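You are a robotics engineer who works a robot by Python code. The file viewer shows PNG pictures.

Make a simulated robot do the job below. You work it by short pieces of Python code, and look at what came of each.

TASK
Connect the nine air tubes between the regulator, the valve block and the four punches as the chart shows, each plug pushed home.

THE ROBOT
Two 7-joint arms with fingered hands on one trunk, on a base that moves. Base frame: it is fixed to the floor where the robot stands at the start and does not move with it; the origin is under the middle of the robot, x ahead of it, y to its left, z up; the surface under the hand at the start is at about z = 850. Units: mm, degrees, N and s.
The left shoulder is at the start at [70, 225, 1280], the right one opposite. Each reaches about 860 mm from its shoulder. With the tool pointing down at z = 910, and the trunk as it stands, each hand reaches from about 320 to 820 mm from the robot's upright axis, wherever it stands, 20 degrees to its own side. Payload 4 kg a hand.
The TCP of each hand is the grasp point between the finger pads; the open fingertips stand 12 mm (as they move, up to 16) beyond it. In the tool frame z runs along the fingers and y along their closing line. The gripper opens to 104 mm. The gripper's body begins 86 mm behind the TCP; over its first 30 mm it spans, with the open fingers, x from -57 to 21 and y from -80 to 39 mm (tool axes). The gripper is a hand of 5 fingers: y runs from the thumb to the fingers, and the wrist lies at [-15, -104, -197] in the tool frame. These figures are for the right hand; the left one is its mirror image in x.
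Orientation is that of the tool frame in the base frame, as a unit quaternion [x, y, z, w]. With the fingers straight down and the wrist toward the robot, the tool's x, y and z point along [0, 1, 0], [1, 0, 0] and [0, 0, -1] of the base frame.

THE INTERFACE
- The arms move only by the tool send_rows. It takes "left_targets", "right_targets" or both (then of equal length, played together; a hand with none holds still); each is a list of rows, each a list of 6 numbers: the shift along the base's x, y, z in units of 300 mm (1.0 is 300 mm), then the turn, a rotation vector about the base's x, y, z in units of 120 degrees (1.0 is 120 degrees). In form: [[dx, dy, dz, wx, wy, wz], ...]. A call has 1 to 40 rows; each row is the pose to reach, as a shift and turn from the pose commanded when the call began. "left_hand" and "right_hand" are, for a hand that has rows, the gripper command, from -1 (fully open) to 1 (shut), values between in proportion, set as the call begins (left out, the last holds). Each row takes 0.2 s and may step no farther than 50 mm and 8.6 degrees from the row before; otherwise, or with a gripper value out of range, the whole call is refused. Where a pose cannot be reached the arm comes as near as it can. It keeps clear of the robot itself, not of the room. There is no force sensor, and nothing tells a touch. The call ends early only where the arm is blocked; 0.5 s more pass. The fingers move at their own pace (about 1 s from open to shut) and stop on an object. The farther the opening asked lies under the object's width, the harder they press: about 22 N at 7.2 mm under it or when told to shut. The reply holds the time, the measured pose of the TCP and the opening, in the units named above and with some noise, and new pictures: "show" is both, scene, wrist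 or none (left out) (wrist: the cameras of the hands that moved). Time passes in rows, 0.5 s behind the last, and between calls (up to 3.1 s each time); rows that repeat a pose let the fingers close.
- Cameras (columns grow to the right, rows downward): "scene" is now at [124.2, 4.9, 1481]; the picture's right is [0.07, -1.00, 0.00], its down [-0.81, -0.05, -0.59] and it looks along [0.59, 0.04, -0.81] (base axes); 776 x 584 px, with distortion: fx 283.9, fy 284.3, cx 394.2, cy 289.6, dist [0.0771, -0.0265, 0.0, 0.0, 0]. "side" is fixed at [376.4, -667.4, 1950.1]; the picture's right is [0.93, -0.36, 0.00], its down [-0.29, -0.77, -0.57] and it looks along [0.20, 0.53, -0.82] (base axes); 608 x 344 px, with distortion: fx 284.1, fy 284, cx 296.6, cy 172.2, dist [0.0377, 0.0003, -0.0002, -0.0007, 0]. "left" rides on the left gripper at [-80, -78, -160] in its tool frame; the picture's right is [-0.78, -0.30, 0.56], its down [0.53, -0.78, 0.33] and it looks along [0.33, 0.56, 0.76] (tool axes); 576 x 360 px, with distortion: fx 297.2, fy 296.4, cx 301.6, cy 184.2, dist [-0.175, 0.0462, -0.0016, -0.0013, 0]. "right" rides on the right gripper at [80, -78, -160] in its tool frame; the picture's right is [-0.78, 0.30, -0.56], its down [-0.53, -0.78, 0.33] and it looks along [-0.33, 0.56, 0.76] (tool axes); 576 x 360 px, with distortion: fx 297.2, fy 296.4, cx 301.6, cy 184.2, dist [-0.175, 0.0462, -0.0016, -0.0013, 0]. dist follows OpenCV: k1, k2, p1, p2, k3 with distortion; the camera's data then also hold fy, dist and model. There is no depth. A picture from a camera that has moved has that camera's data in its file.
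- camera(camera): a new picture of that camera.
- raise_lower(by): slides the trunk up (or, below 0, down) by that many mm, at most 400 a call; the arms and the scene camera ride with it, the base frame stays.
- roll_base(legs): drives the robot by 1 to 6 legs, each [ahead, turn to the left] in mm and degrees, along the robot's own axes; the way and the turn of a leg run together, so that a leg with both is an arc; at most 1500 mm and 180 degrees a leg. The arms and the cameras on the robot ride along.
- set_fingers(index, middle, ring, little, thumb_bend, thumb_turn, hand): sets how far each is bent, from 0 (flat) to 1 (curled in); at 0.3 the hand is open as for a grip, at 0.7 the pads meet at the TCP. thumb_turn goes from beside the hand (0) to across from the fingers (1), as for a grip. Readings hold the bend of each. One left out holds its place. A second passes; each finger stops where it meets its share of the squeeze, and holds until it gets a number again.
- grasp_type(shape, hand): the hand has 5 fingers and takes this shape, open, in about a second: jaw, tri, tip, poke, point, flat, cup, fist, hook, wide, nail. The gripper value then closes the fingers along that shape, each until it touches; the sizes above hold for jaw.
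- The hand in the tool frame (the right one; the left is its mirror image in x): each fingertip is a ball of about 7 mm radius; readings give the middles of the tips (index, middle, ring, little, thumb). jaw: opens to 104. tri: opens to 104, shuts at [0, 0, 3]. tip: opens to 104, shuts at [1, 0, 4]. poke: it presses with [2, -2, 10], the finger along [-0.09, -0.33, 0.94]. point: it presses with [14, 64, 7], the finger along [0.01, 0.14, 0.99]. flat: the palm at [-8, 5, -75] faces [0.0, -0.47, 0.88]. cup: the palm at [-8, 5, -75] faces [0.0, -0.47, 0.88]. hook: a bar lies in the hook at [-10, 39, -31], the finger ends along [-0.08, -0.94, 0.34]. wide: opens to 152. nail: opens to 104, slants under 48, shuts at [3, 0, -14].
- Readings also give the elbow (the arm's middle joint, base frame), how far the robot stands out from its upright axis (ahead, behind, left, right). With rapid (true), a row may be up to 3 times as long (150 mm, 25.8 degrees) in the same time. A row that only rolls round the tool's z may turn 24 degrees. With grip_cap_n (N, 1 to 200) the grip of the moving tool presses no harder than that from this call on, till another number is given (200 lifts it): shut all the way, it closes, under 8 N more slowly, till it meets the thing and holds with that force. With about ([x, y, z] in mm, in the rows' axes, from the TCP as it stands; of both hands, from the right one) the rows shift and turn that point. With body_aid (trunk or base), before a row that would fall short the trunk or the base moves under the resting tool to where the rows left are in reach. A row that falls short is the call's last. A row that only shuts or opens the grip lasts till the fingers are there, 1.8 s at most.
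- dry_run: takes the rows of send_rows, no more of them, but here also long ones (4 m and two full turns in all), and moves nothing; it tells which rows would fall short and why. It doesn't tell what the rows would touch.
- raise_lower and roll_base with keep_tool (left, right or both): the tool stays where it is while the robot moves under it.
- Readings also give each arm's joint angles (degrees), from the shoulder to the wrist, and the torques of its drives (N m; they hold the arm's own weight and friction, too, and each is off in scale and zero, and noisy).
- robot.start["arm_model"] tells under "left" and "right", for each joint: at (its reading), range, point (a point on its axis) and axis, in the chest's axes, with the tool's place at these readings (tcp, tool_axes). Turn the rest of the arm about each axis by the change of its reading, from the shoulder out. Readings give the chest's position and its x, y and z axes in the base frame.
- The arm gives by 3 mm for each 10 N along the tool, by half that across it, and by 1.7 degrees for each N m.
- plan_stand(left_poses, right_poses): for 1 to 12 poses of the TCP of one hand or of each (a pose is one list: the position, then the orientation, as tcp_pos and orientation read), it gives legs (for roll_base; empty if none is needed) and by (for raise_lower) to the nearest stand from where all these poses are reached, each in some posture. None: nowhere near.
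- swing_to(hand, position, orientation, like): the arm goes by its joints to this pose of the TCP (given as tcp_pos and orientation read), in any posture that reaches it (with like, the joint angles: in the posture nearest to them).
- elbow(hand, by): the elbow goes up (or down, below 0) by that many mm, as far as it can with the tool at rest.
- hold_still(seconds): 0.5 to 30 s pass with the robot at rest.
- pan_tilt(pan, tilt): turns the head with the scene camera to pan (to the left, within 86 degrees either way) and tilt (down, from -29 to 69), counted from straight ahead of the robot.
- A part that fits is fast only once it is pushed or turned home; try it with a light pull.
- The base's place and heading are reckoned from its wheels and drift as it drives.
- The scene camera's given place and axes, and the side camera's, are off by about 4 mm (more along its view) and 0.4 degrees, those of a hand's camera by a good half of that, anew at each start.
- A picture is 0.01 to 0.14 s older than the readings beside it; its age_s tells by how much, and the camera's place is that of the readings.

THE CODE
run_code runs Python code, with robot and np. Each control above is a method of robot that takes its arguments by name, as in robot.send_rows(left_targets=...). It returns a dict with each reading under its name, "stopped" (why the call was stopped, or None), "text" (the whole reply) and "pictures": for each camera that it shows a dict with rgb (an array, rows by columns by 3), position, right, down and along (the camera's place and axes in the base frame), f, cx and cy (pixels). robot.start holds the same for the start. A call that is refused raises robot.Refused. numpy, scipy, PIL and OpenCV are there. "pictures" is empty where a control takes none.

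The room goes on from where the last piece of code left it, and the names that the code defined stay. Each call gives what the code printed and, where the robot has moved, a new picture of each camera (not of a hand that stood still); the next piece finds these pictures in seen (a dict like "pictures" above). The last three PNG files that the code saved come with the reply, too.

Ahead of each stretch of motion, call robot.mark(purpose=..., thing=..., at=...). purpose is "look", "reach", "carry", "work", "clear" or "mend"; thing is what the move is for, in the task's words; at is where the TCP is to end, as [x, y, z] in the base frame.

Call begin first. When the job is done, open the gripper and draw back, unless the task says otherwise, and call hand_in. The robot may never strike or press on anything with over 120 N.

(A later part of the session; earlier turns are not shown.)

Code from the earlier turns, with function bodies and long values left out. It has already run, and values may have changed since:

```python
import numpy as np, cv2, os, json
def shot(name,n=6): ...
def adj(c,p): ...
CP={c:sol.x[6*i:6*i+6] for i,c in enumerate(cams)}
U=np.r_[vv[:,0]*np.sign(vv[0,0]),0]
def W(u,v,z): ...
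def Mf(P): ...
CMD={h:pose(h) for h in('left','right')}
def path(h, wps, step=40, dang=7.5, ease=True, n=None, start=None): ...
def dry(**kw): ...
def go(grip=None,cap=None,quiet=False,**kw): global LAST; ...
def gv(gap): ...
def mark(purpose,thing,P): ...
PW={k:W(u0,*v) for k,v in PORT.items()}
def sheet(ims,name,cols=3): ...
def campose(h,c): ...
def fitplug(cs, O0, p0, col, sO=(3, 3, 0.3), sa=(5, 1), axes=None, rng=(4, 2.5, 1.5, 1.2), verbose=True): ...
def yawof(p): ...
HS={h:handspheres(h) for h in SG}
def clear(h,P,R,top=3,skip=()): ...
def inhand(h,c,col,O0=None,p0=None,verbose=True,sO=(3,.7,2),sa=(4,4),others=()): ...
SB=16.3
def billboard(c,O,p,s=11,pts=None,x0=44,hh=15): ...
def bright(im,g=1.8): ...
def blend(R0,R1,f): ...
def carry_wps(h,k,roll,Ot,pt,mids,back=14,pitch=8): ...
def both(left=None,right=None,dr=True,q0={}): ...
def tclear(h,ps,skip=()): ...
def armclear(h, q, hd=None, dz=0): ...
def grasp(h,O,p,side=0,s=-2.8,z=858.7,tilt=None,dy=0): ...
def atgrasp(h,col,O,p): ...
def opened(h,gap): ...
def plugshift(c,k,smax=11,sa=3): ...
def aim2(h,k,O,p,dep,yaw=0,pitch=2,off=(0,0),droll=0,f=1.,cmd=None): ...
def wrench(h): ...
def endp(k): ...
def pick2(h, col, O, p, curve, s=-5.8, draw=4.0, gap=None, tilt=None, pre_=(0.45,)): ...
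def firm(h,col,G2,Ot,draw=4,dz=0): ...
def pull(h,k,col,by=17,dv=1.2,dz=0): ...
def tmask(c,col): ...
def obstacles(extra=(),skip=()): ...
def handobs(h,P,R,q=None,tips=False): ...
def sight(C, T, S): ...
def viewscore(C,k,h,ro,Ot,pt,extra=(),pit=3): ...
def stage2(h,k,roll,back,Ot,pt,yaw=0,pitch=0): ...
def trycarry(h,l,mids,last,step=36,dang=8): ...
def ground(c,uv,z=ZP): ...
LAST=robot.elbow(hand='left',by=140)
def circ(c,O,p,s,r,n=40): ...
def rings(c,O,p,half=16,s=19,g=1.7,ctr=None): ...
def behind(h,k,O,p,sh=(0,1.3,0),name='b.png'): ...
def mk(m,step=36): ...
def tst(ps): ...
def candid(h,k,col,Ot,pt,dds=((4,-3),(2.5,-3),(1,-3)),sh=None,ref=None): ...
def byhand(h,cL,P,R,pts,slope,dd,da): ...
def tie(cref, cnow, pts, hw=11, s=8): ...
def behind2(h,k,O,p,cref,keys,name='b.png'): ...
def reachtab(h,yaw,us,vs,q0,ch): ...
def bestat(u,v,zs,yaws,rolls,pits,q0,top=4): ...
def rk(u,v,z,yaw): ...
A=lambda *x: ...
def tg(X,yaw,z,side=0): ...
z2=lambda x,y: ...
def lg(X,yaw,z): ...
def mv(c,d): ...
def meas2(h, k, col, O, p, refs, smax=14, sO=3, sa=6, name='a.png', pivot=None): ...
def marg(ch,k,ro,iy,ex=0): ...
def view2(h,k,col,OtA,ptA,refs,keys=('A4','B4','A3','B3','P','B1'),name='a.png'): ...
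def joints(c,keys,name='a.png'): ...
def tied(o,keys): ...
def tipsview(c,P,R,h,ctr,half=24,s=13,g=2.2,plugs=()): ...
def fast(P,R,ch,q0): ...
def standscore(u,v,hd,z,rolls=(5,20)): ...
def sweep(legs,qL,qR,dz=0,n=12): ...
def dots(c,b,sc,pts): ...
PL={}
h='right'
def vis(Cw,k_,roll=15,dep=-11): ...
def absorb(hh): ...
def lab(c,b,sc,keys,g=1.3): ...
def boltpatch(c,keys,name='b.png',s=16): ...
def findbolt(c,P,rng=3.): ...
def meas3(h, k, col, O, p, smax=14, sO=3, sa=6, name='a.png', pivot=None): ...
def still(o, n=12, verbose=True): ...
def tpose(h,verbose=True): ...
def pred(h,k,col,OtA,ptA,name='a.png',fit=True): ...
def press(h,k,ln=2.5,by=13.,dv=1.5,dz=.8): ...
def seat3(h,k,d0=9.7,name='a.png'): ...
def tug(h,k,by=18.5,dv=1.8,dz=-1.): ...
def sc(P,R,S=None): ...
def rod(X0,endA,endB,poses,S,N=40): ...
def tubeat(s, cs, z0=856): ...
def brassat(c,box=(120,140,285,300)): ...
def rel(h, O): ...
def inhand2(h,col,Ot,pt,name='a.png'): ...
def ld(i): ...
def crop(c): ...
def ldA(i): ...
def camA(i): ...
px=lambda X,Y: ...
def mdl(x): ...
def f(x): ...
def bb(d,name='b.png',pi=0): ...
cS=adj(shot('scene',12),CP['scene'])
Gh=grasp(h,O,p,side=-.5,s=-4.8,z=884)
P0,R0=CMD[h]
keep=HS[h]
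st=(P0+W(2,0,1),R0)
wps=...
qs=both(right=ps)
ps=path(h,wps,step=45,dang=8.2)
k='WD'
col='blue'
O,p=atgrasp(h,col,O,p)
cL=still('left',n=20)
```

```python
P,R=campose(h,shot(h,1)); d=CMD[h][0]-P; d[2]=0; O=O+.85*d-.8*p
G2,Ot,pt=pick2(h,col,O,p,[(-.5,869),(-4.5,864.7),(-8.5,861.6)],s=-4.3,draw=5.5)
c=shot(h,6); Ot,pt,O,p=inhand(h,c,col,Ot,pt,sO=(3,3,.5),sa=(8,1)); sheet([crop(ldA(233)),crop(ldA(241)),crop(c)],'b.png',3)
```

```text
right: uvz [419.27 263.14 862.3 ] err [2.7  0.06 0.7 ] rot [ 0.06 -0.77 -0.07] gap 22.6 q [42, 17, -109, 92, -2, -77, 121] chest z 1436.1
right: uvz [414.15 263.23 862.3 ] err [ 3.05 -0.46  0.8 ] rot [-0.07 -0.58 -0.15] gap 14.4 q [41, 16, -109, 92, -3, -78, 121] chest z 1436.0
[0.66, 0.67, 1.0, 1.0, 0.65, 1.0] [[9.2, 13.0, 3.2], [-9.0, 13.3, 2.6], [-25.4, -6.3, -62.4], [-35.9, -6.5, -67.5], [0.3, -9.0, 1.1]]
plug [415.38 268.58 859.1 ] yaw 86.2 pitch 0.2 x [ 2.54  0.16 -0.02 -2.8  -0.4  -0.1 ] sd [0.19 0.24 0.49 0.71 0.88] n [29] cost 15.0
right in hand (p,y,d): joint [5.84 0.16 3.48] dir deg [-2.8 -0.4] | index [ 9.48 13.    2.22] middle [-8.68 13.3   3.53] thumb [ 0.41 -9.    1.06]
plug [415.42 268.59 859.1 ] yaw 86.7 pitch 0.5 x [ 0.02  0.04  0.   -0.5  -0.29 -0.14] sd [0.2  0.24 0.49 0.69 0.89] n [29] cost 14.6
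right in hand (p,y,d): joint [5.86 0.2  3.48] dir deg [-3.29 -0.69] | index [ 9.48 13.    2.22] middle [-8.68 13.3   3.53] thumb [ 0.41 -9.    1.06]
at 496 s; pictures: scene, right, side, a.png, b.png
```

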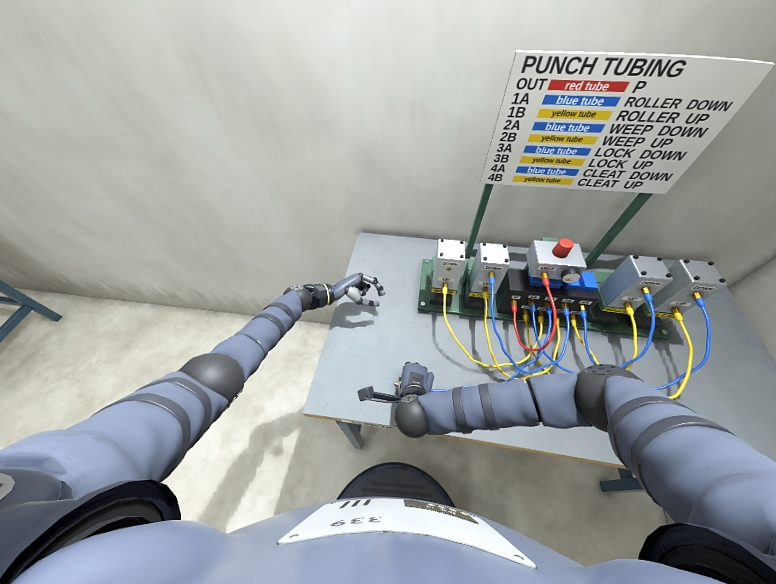

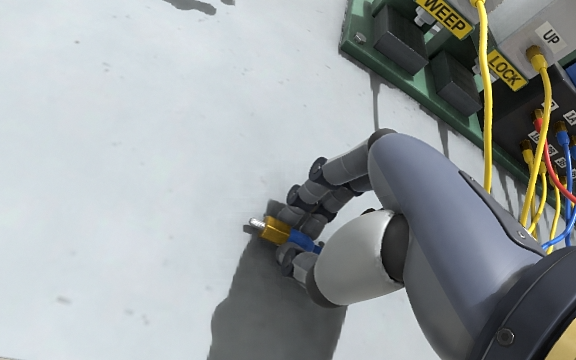

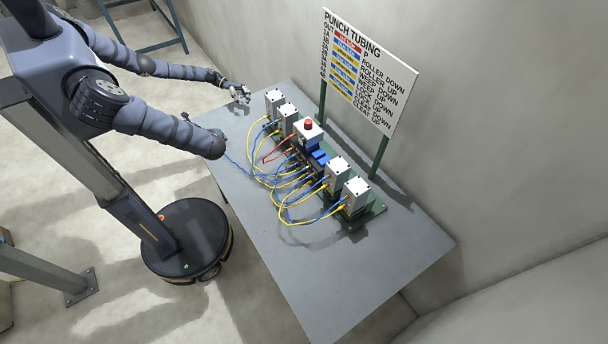

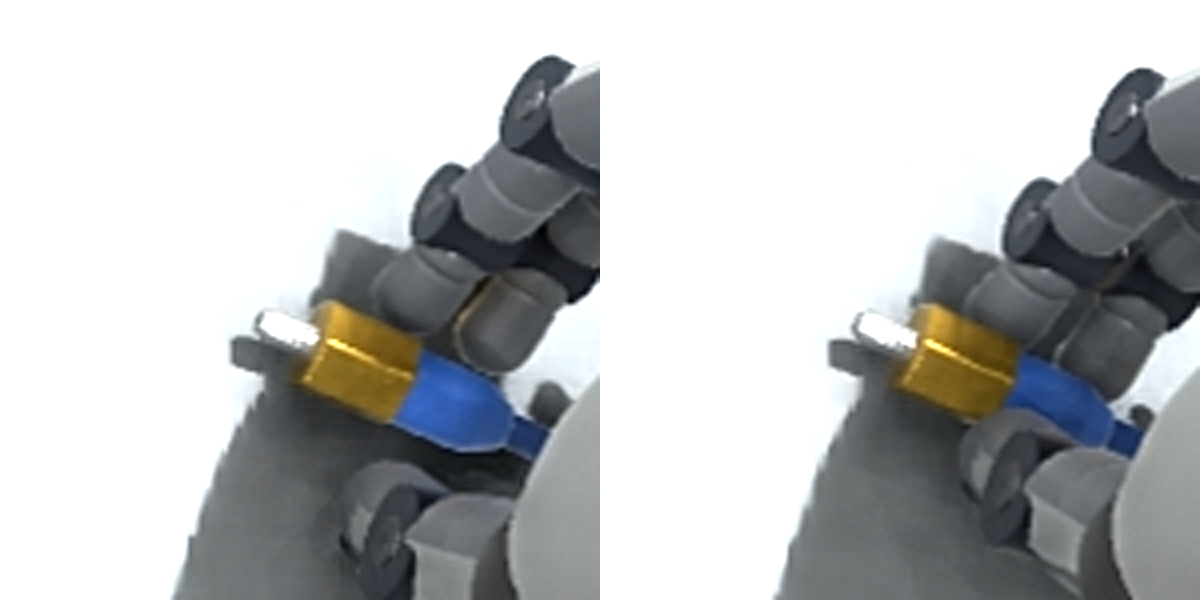

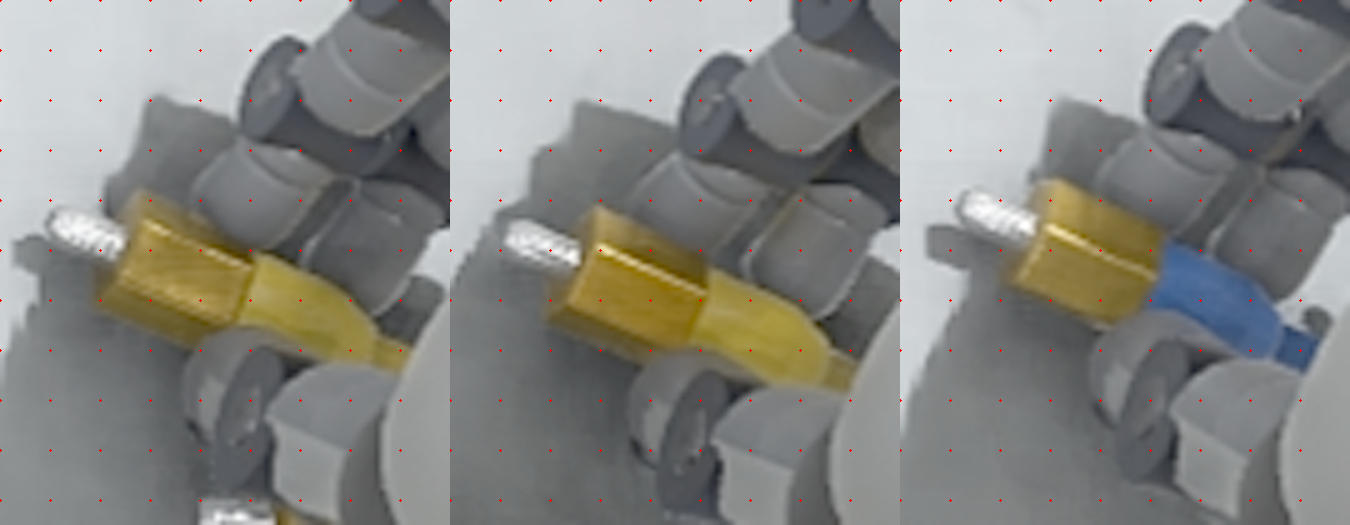

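```python
P0,R0=CMD[h]; roll=15
lift=[(P0+W(0,-.5,5),R0),(P0+W(1,-2,14),R0)]
wp=carry_wps(h,k,roll,Ot,pt,[(420,256,897,82,0,2),(470,224,978,58,4,6),(538,199,1036,26,10,6),(594,187,1053,5,15,4)],back=18,pitch=3)
wp[-1]=(wp[-1][0]+W(-2.8,2.5,2.5),wp[-1][1])
ps=lift+path(h,wp,step=34,dang=7.5,start=lift[-1]); qs=both(right=ps); tc=tclear(h,ps[2:],skip=('bc',)); print(tc)
B=Mf(PW['A2'])-[37,0,0]; print([round(np.linalg.norm(Mf(P+R@(Ot-21*pt))-B)) for P,R in ps])
ok='every row is in reach' in dry(right=ps) and min(v[0] for v in tc.values())>20
if ok:
    mark('carry','blue tube: WEEP DOWN',ps[-1][0]); go(right=ps); r0=LAST
    c=shot(h,6); Ot,pt,O,p=inhand(h,c,col,Ot,pt); sheet([crop(ldA(234)),crop(ldA(242)),crop(c)],'c.png',3)
    O,p=meas3(h,k,col,O,p,smax=26)
    cL=still('left',n=20,verbose=False); Pt,Rt,c1=tpose(h,False); sheet([bright(billboard(c,O,p,s=11,x0=36,hh=16),1.1) for c in(cL,c1)],'b.png',2)
```

```text
right 16 margin 11 end q [  67   16  -85   75   55 -100  158] clear (38.9, 'W', 24)
arms apart 175 at 5
['every row is in reach']
{'red': (179, 13), 'y3': (265, 13), 'bb': (234, 13), 'y4': (370, 12), 'ba': (352, 13), 'y2': (106, 13), 'y1': (56, 13), 'bd': (66, 13)}
[431, 428, 418, 401, 385, 371, 360, 352, 344, 338, 332, 327, 323, 318, 312, 310]
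right: uvz [ 623.88  183.25 1052.4 ] err [ 1.4  -0.92 -1.49] rot [-0.12 -0.05 -0.03] gap 12.4 q [53, 12, -62, 74, 32, -111, 147] chest z 1435.8
plug [ 627.71  184.31 1047.75] yaw 3.6 pitch 5.1 x [-0.23 -0.63  1.87 -4.06 -1.25 -0.39] sd [0.34 0.52 1.17 0.95 2.17] n [29] cost 13.8
right in hand (p,y,d): joint [ 5.63 -0.43  5.35] dir deg [-7.31 -1.92] | index [ 8.44 11.8   2.83] middle [-8.68 13.3   3.53] thumb [  0.41 -10.7    1.97]
still [[0.42, -0.09, 0.99], [0.33, -0.05, 1.0], [0.21, -0.09, 1.0]]
tip-port [-18.6   3.7   2.2] miss [4.9 4.7] yaw 3.7 pitch 7.6 
 in hand [ 6.4 -1.5  2.8] [-8.4  0.6  3.9] true-cmd [ 1.9 -1.8 -2.6] cam [ 2.4 -0.6 -1.3] 5 F [0. 0. 0.] [[8.4, 11.8, 2.8], [-8.7, 13.3, 3.5], [0.4, -10.7, 2.0]]
at 500 s; pictures: scene, right, side, c.png, a.png, b.png
```

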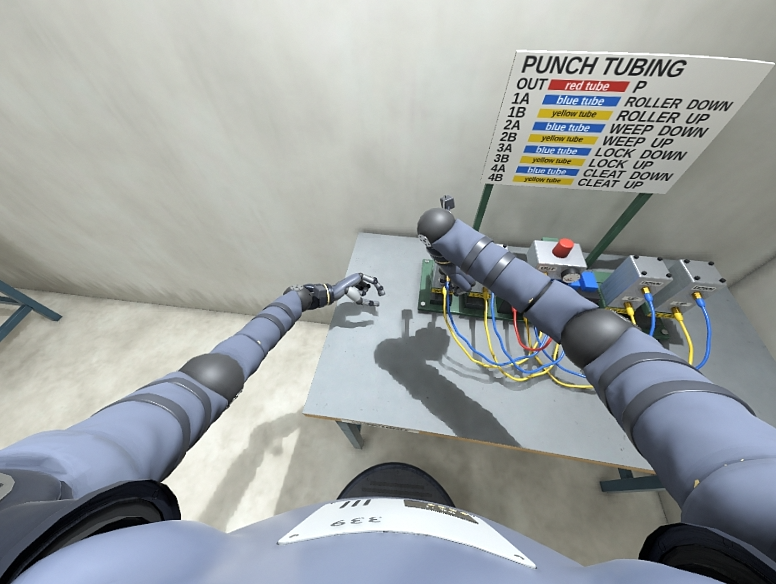

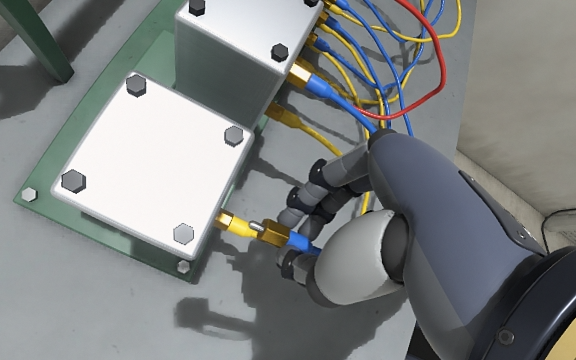

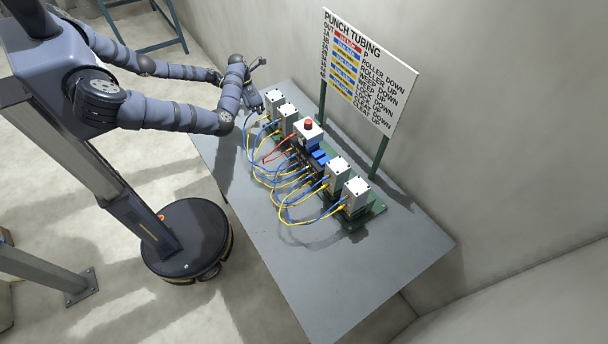

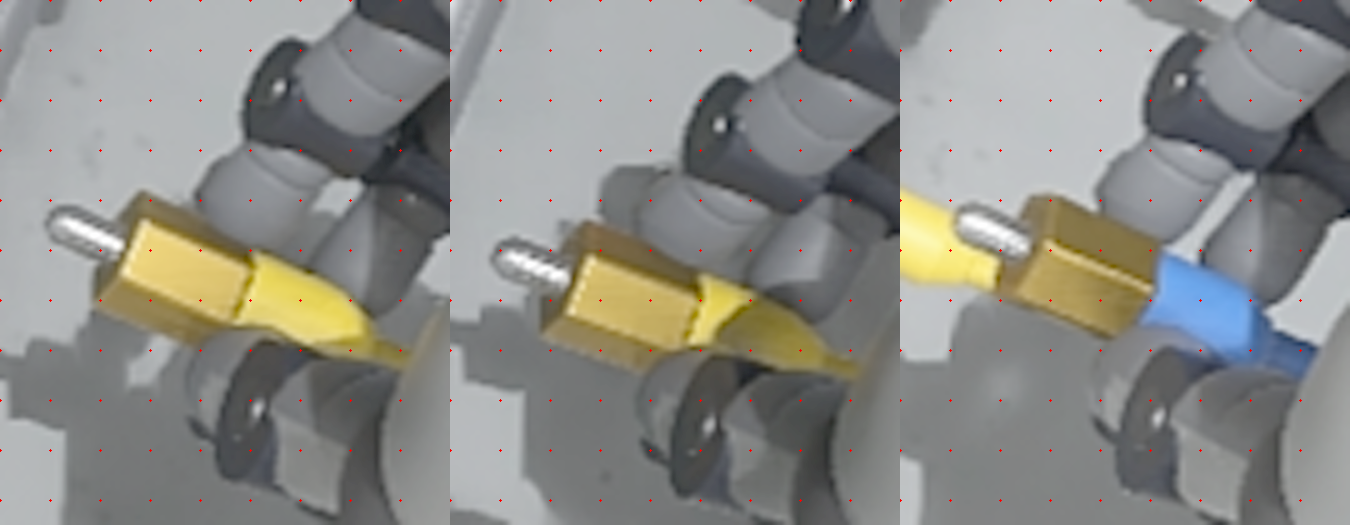

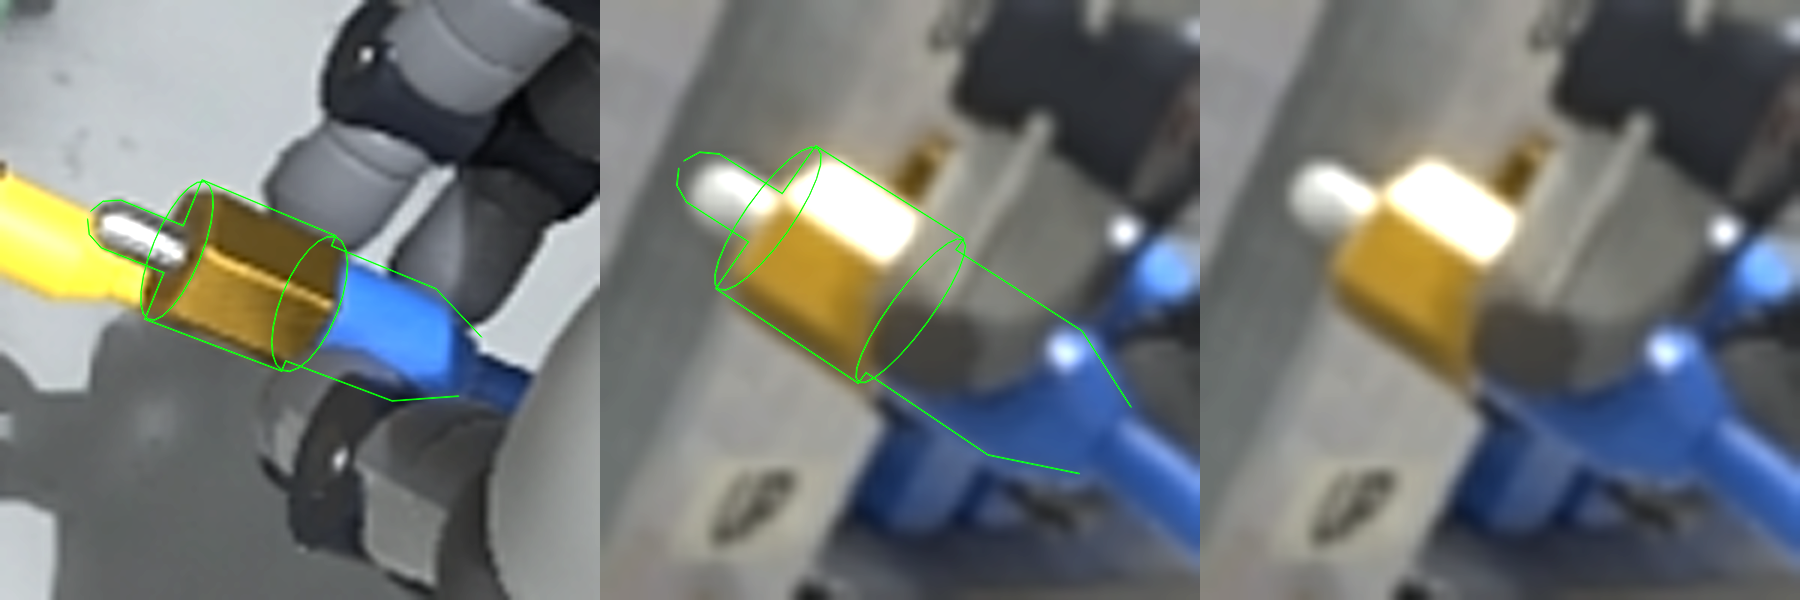

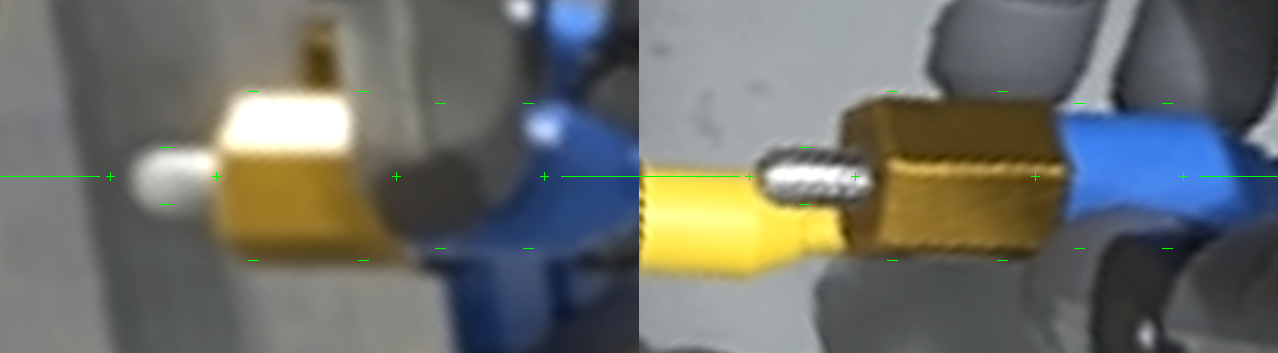

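```python
O=O+W(-.6,0,-.45); OtA=Rt.T@(O-Pt); ptA=Rt.T@p
a1=aim2(h,k,O,p,-10,pitch=-.3,f=.8); a2=aim2(h,k,O,p,-3,pitch=-.3,off=(.5,-.5)); print(clear(h,*a2),clear(h,a2[0]+W(17.5,-2,-2.6),a2[1]))
print([l[:200] for l in dry(right=[a1,a2,(a2[0]+W(26,2,1),a2[1])]).split('\n') if 'fingertips' not in l])
mark('carry','blue tube: WEEP DOWN',a2[0]); go(right=[a1,a2]); r0=LAST
O,p,O2,p2=pred(h,k,col,OtA,ptA)
cL=still('left',n=16,verbose=False); c1=tpose(h,False)[2]; sheet([bright(billboard(c,O,p,s=11,x0=36,hh=16,pts=[PW[k]]),1.2) for c in(cL,c1)],'a.png',2)
```

```text
[(19.9, 'W', 32), (38.5, 'L', 20), (49.7, 'plugWU', 24)] [(3.1, 'W', 31), (26.8, 'L', 20), (47.3, 'plugWU', 25)]
['every row is in reach']
right: uvz [ 641.17  184.15 1054.2 ] err [ 1.94  1.06 -2.06] rot [-0.31 -0.05  0.1 ] gap 11.4 q [60, 8, -64, 59, 41, -110, 143] chest z 1436.1
rigid: tip [-1.8  0.  -0.6] yaw -0.0 pitch -0.3 true-cmd [ 2.6 -2.3 -3. ] [-0.2  0.  -0. ] F [0. 0. 0.] [[8.0, 13.0, 2.6], [-7.7, 13.6, 3.9], [-0.1, -10.0, 2.6]]
left fit: tip [ 0.8  0.  -2.8] pitch -2.5 in hand [ 8.4 -1.4  4. ]
at 500 s; pictures: scene, right, side, a.png
```

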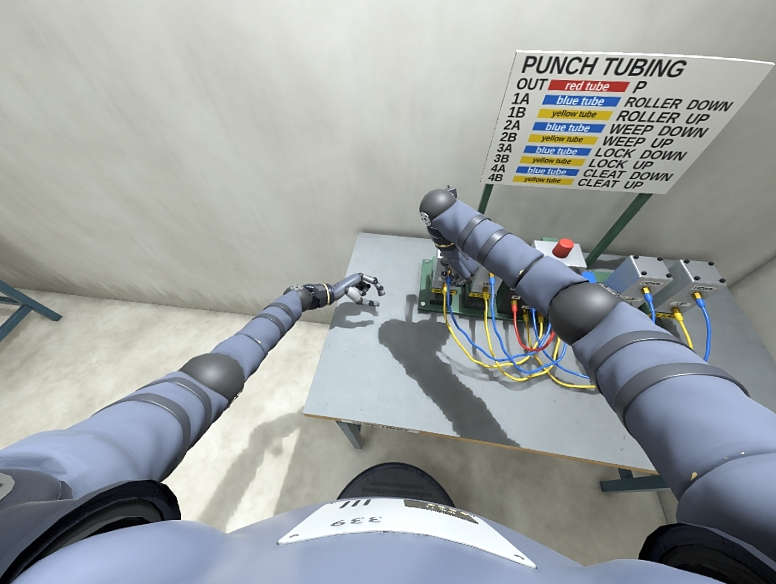

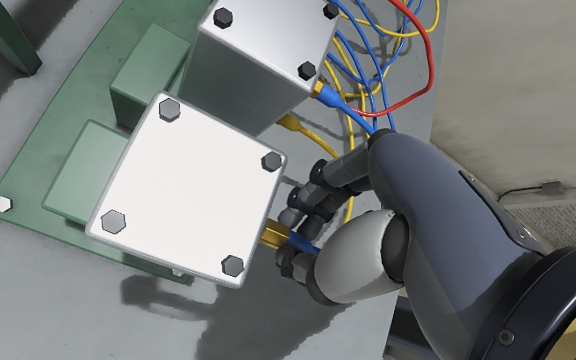

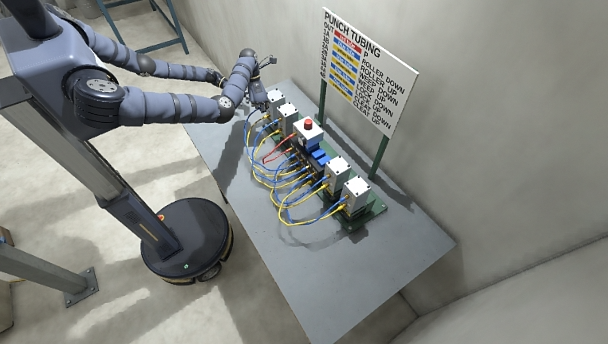

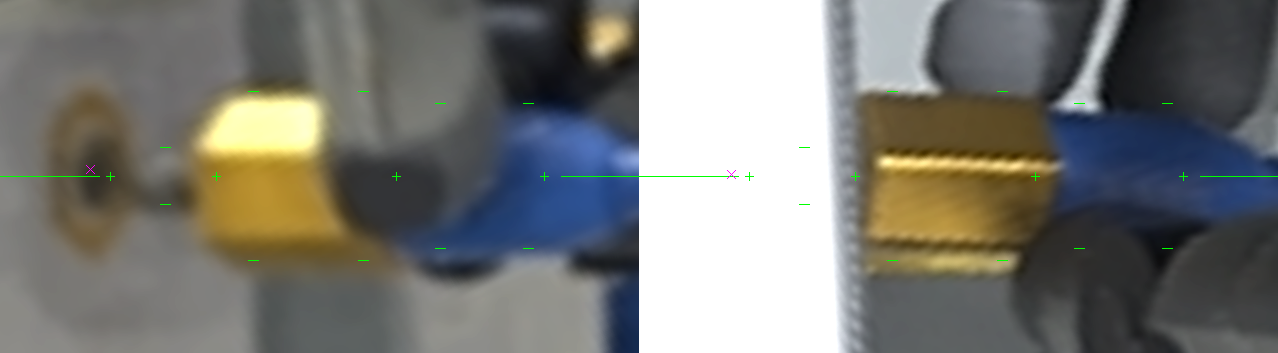

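```python
P0,R0=CMD[h]; ps=[(P0+W(.6,.1,.9),R0),(P0+W(3,.2,1.0),R0),(P0+W(5.4,.3,1.1),R0),(P0+W(7.8,.6,1.2),R0),(P0+W(10,.9,1.4),R0)]
mark('work','blue tube: WEEP DOWN',ps[-1][0]); go(right=ps)
O,p,O2,p2=pred(h,k,col,OtA,ptA,name='c.png'); wrench(h); bb(4)
```

```text
right: uvz [ 647.45  181.62 1055.9 ] err [-1.77 -2.37 -1.76] rot [-0.28  0.07  0.  ] gap 11.7 q [61, 6, -64, 55, 40, -109, 142] chest z 1435.6
rigid: tip [5.4 0.7 1.3] yaw -0.1 pitch -0.5 true-cmd [-0.2 -2.6 -2.4] [-0.3  0.2 -0.1] F [7.  0.2 1.6] [[8.2, 12.2, 3.6], [-7.7, 13.6, 3.9], [-0.1, -10.0, 2.6]]
left fit: tip [9.5 0.7 0.5] pitch -1.0 in hand [ 9.9 -1.7  3.3]
dt [ 3.88 -1.09  0.27 -0.32 -0.69  1.1   0.09] per N at tcp [ 0.37 -0.05  0.11  0.05 -0.1   0.2   0.03] ratio [10. 22.  2. -6.  7.  6.  3.] F [17.  2. -0.] M [-0.9  2.4 -0.3]
at 502 s; pictures: scene, right, side, c.png, b.png
```

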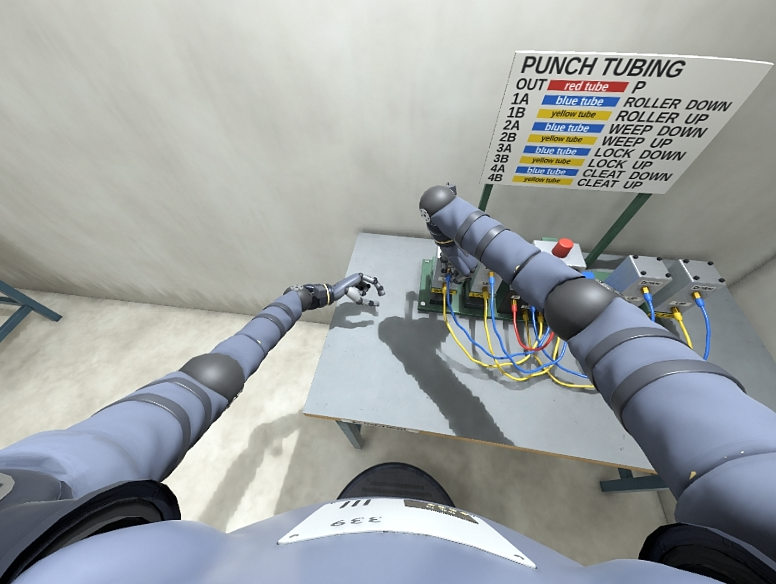

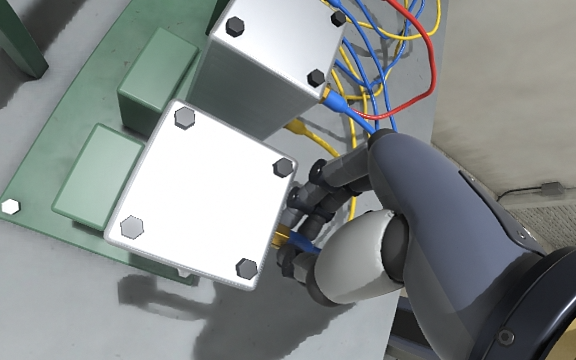

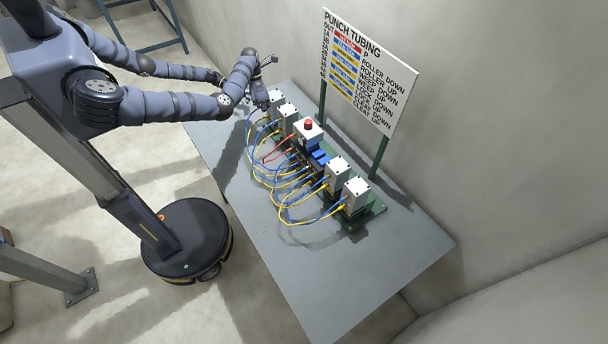

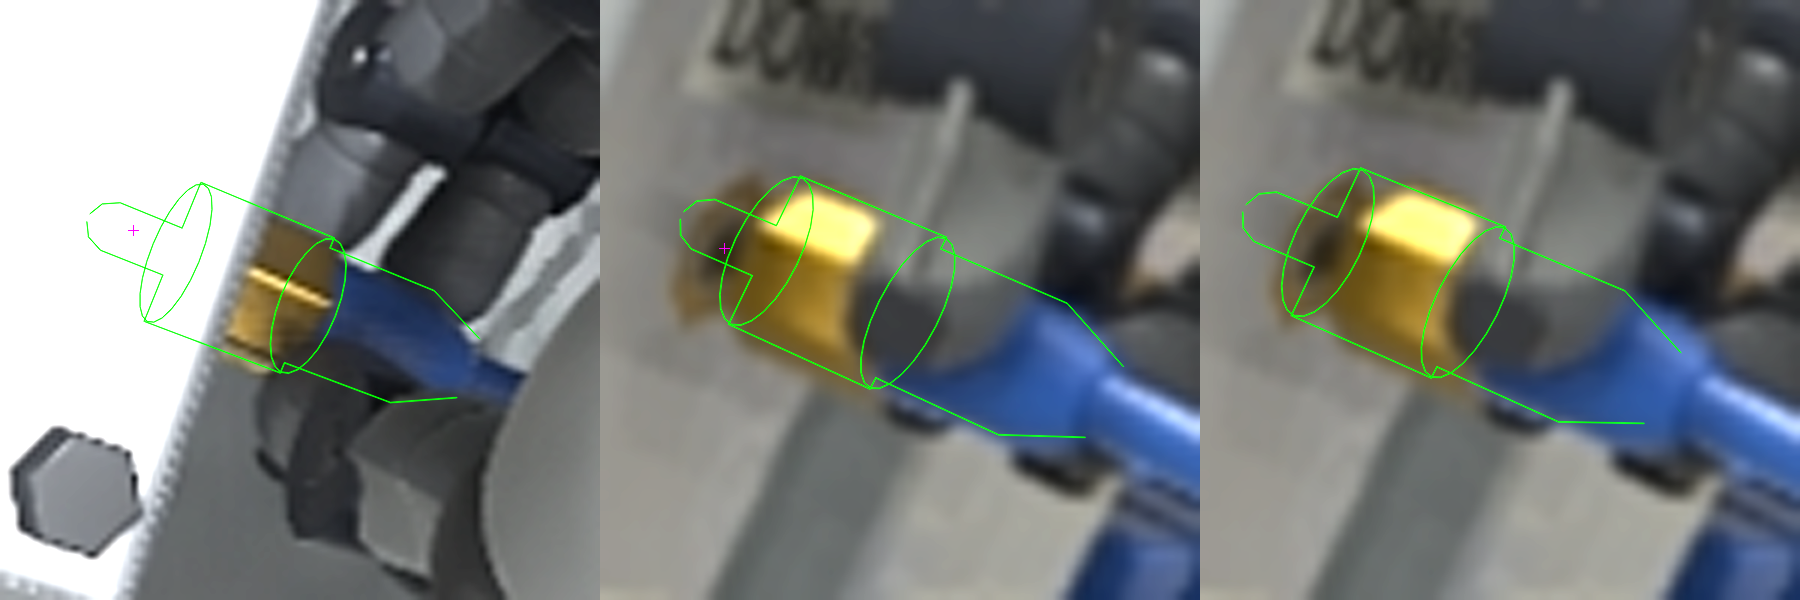

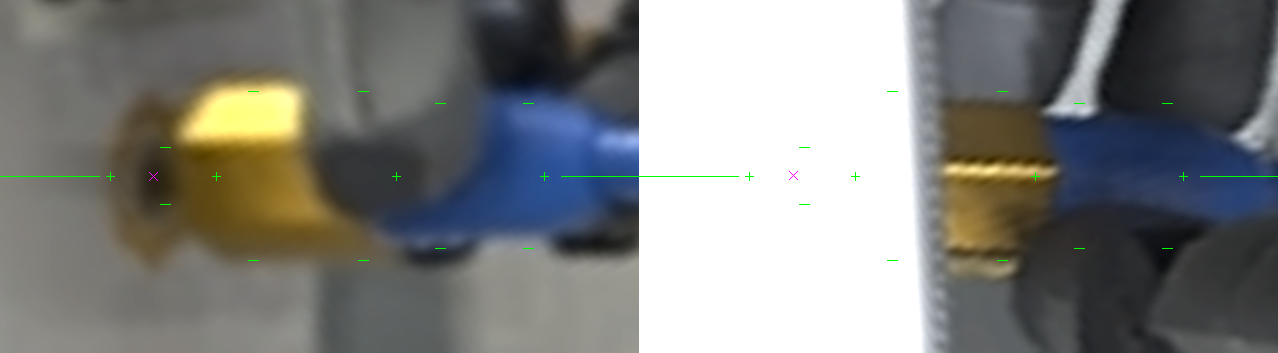

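```python
press(h,k,1.,12.8,1.4,0.); O,p=seat3(h,k); wrench(h); bb(9.7)
```

```text
right: uvz [ 657.18  183.6  1055.6 ] err [-4.76 -1.83 -1.91] rot [-0.26  0.5  -0.06] gap 10.6 q [62, 5, -64, 52, 40, -107, 141] chest z 1436.8
depth 11.0 miss [ 0.  -0.1] pitch -0.4 in hand [ 2.1 -0.1  4.6] if home [0.9 0.2 4.7] 
 true-cmd [-3.6 -4.3 -2.4] tcp-port [-16.8  -0.9   4.7] F [13.8 -0.9  1. ] [[9.4, 12.1, 2.6], [-7.7, 13.6, 3.9], [-2.9, -8.7, 1.0]]
dt [ 6.1  -0.39  0.51  0.41 -1.34  2.64  0.32] per N at tcp [ 0.37 -0.05  0.11  0.06 -0.1   0.2   0.03] ratio [16.  8.  5.  6. 14. 13. 13.] F [19. -0. -0.] M [-0.7  1.2  0.1]
at 503 s; pictures: scene, right, side, a.png, b.png
```

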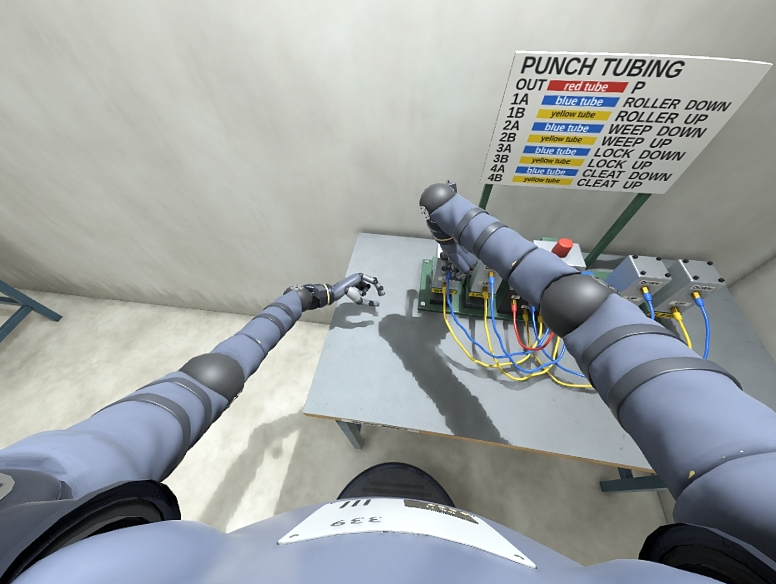

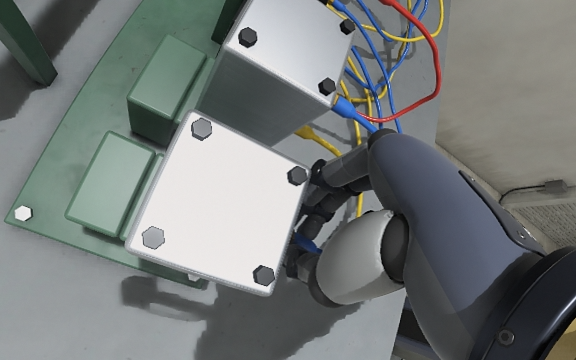

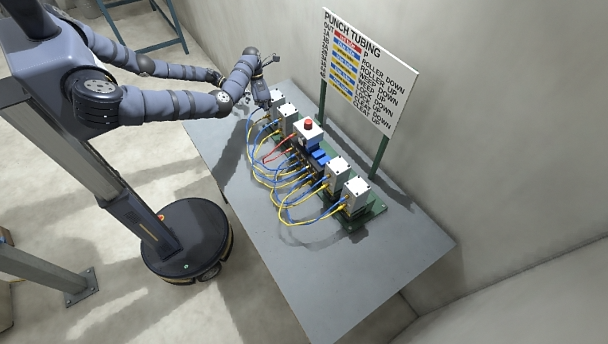

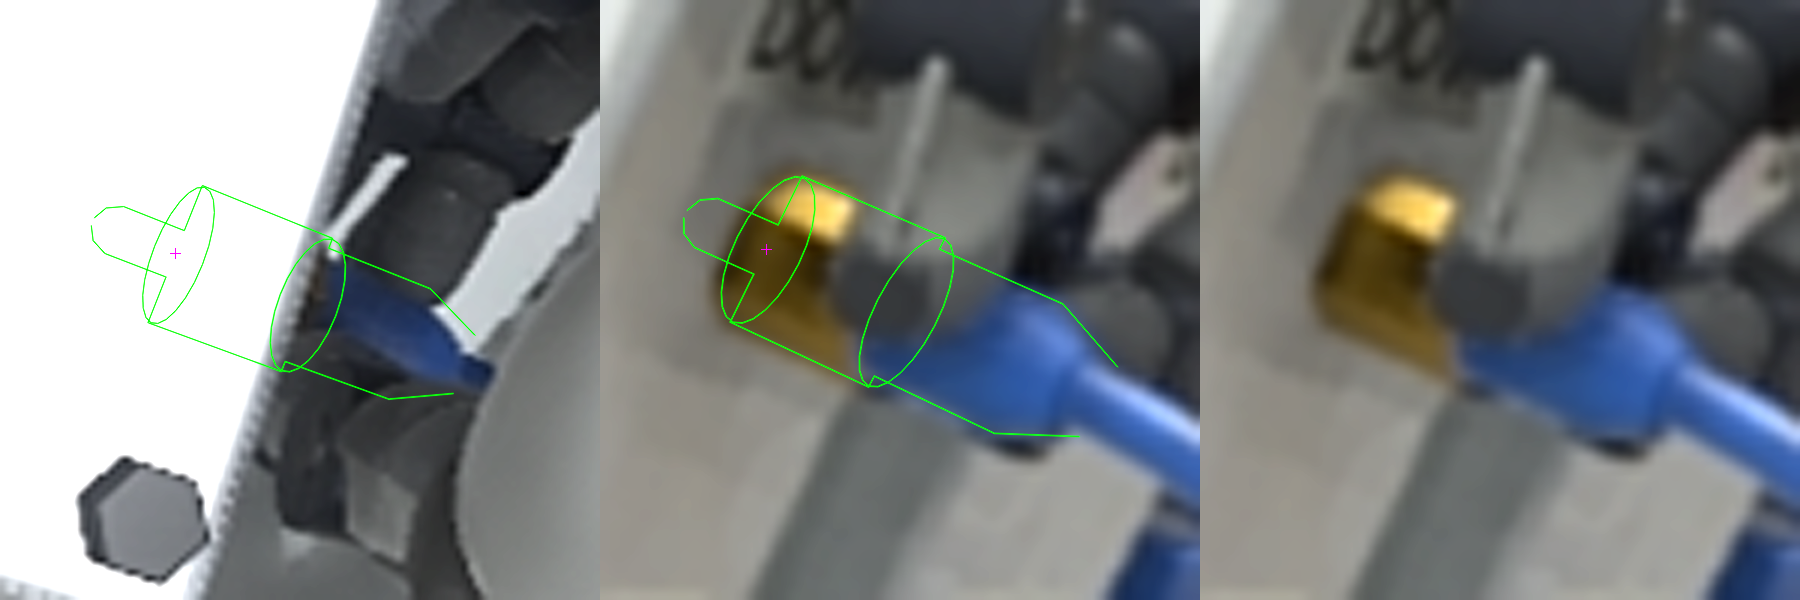

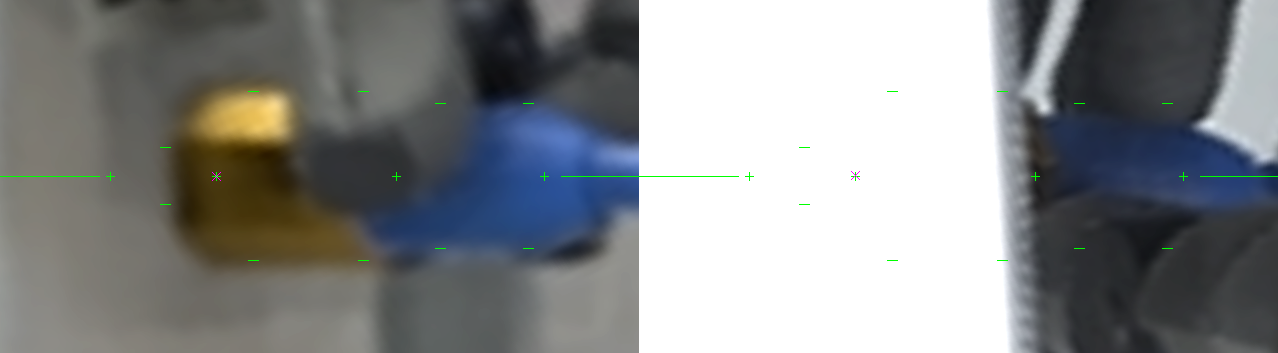

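```python
tug(h,k,16,2.2,-.5); O,p=seat3(h,k); wrench(h); bb(9.7)
```

```text
right: uvz [ 649.72  182.93 1055.8 ] err [ 3.77 -0.31 -1.21] rot [-0.05 -0.26  0.09] gap 11.3 q [60, 7, -63, 58, 40, -109, 143] chest z 1436.3
depth 9.3 miss [ 0.1 -0.5] pitch 9.4 in hand [10.  -1.3  7.3] if home [ 9.9 -1.7  4.1] 
 true-cmd [ 3.2 -2.7 -2.1] tcp-port [-26.1  -1.5   4.5] F [-2.2  0.9 -0.5] [[7.7, 10.0, 2.2], [-7.6, 10.4, 2.2], [4.4, -10.1, 1.6]]
dt [-0.74 -1.   -1.04 -0.86  0.34 -0.63 -0.13] per N at tcp [ 0.37 -0.05  0.12  0.05 -0.11  0.2   0.03] ratio [ -2.  20.  -9. -17.  -3.  -3.  -5.] F [ 6.  3. -2.] M [-1.   2.1 -0.3]
at 505 s; pictures: scene, right, side, a.png, b.png
```

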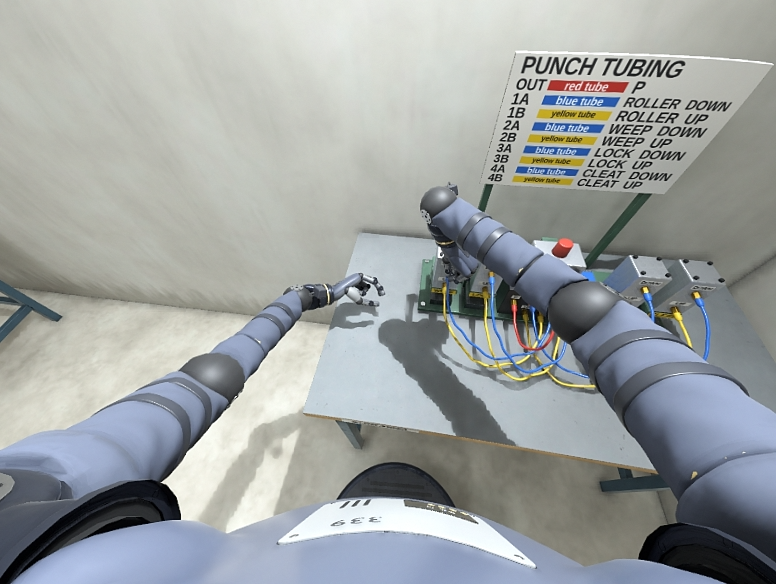

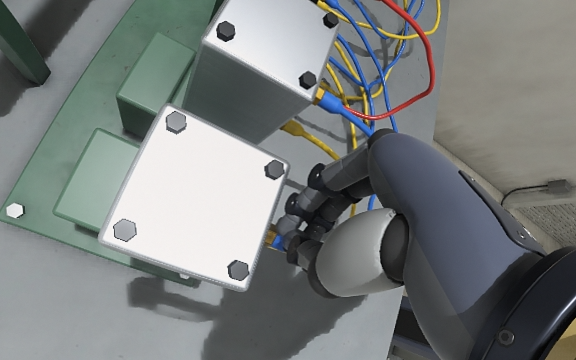

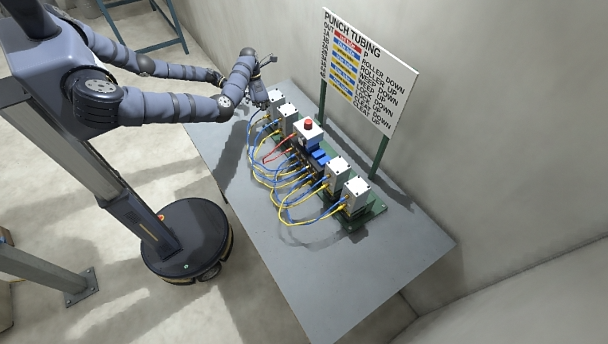

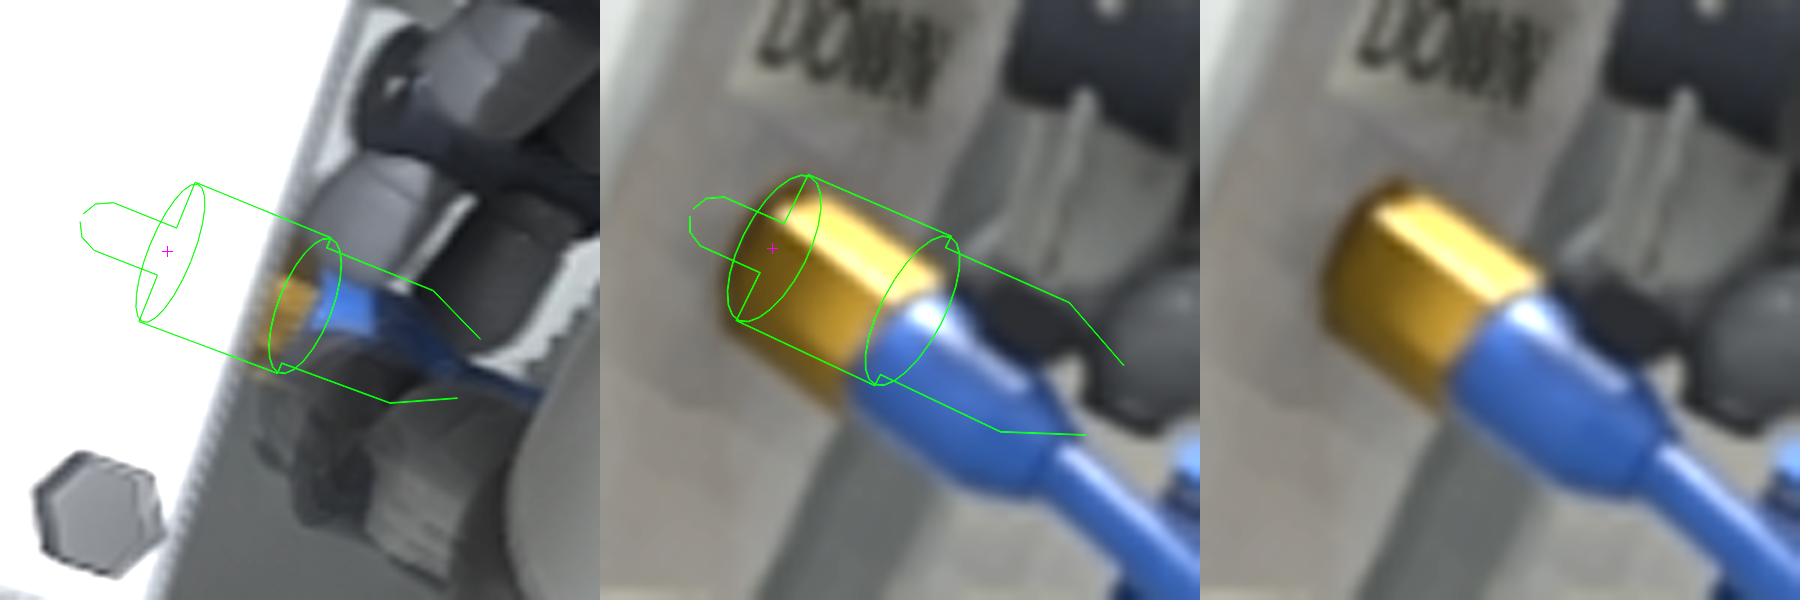

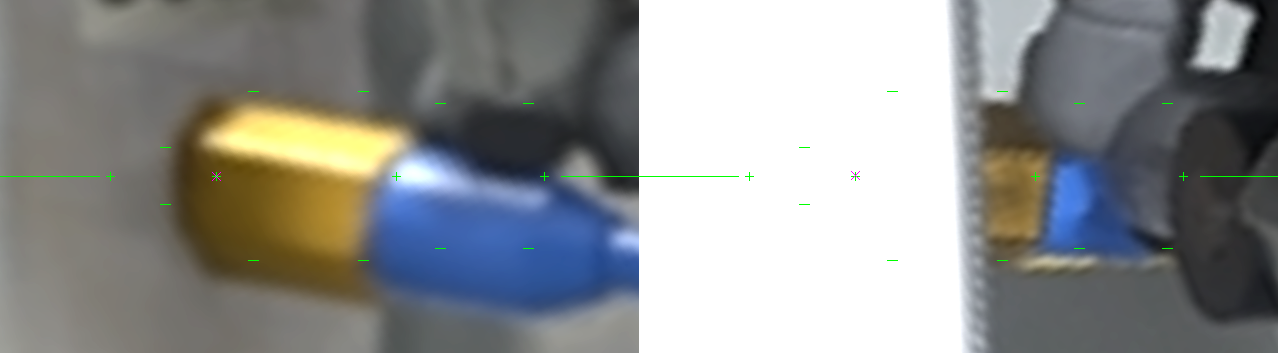

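```python
P0,R0=CMD[h]; P1=P0+W(-3,0,4); mark('mend','blue tube: WEEP DOWN',P1); go(right=[(P0+W(-1,0,2.5),R0),(P1,R0),(P1,R0)],grip=gv(23)); print(LAST[h+'_fingertips']); r0=LAST
O,p=seat3(h,k); bb(9.7)
```

```text
right: uvz [ 644.83  181.83 1060.2 ] err [ 1.88 -1.4  -0.81] rot [-0.11 -0.    0.  ] gap 22.2 q [60, 8, -63, 59, 40, -110, 144] chest z 1436.2
[[9.1, 18.7, 4.6], [-9.0, 18.0, 3.4], [-25.1, -7.3, -56.2], [-36.3, -8.5, -62.8], [0.1, -19.4, 3.0]]
depth 8.8 miss [ 0.  -0.3] pitch 6.4 in hand [13.3 -0.9  9.1] if home [14.  -1.5  6.9] 
 true-cmd [ 2.4 -2.6 -3. ] tcp-port [-29.9  -1.5   7.6] F [0. 0. 0.] [[9.5, 18.7, 3.6], [-8.6, 18.0, 4.3], [0.4, -19.4, 3.0]]
at 506 s; pictures: scene, right, side, a.png, b.png
```

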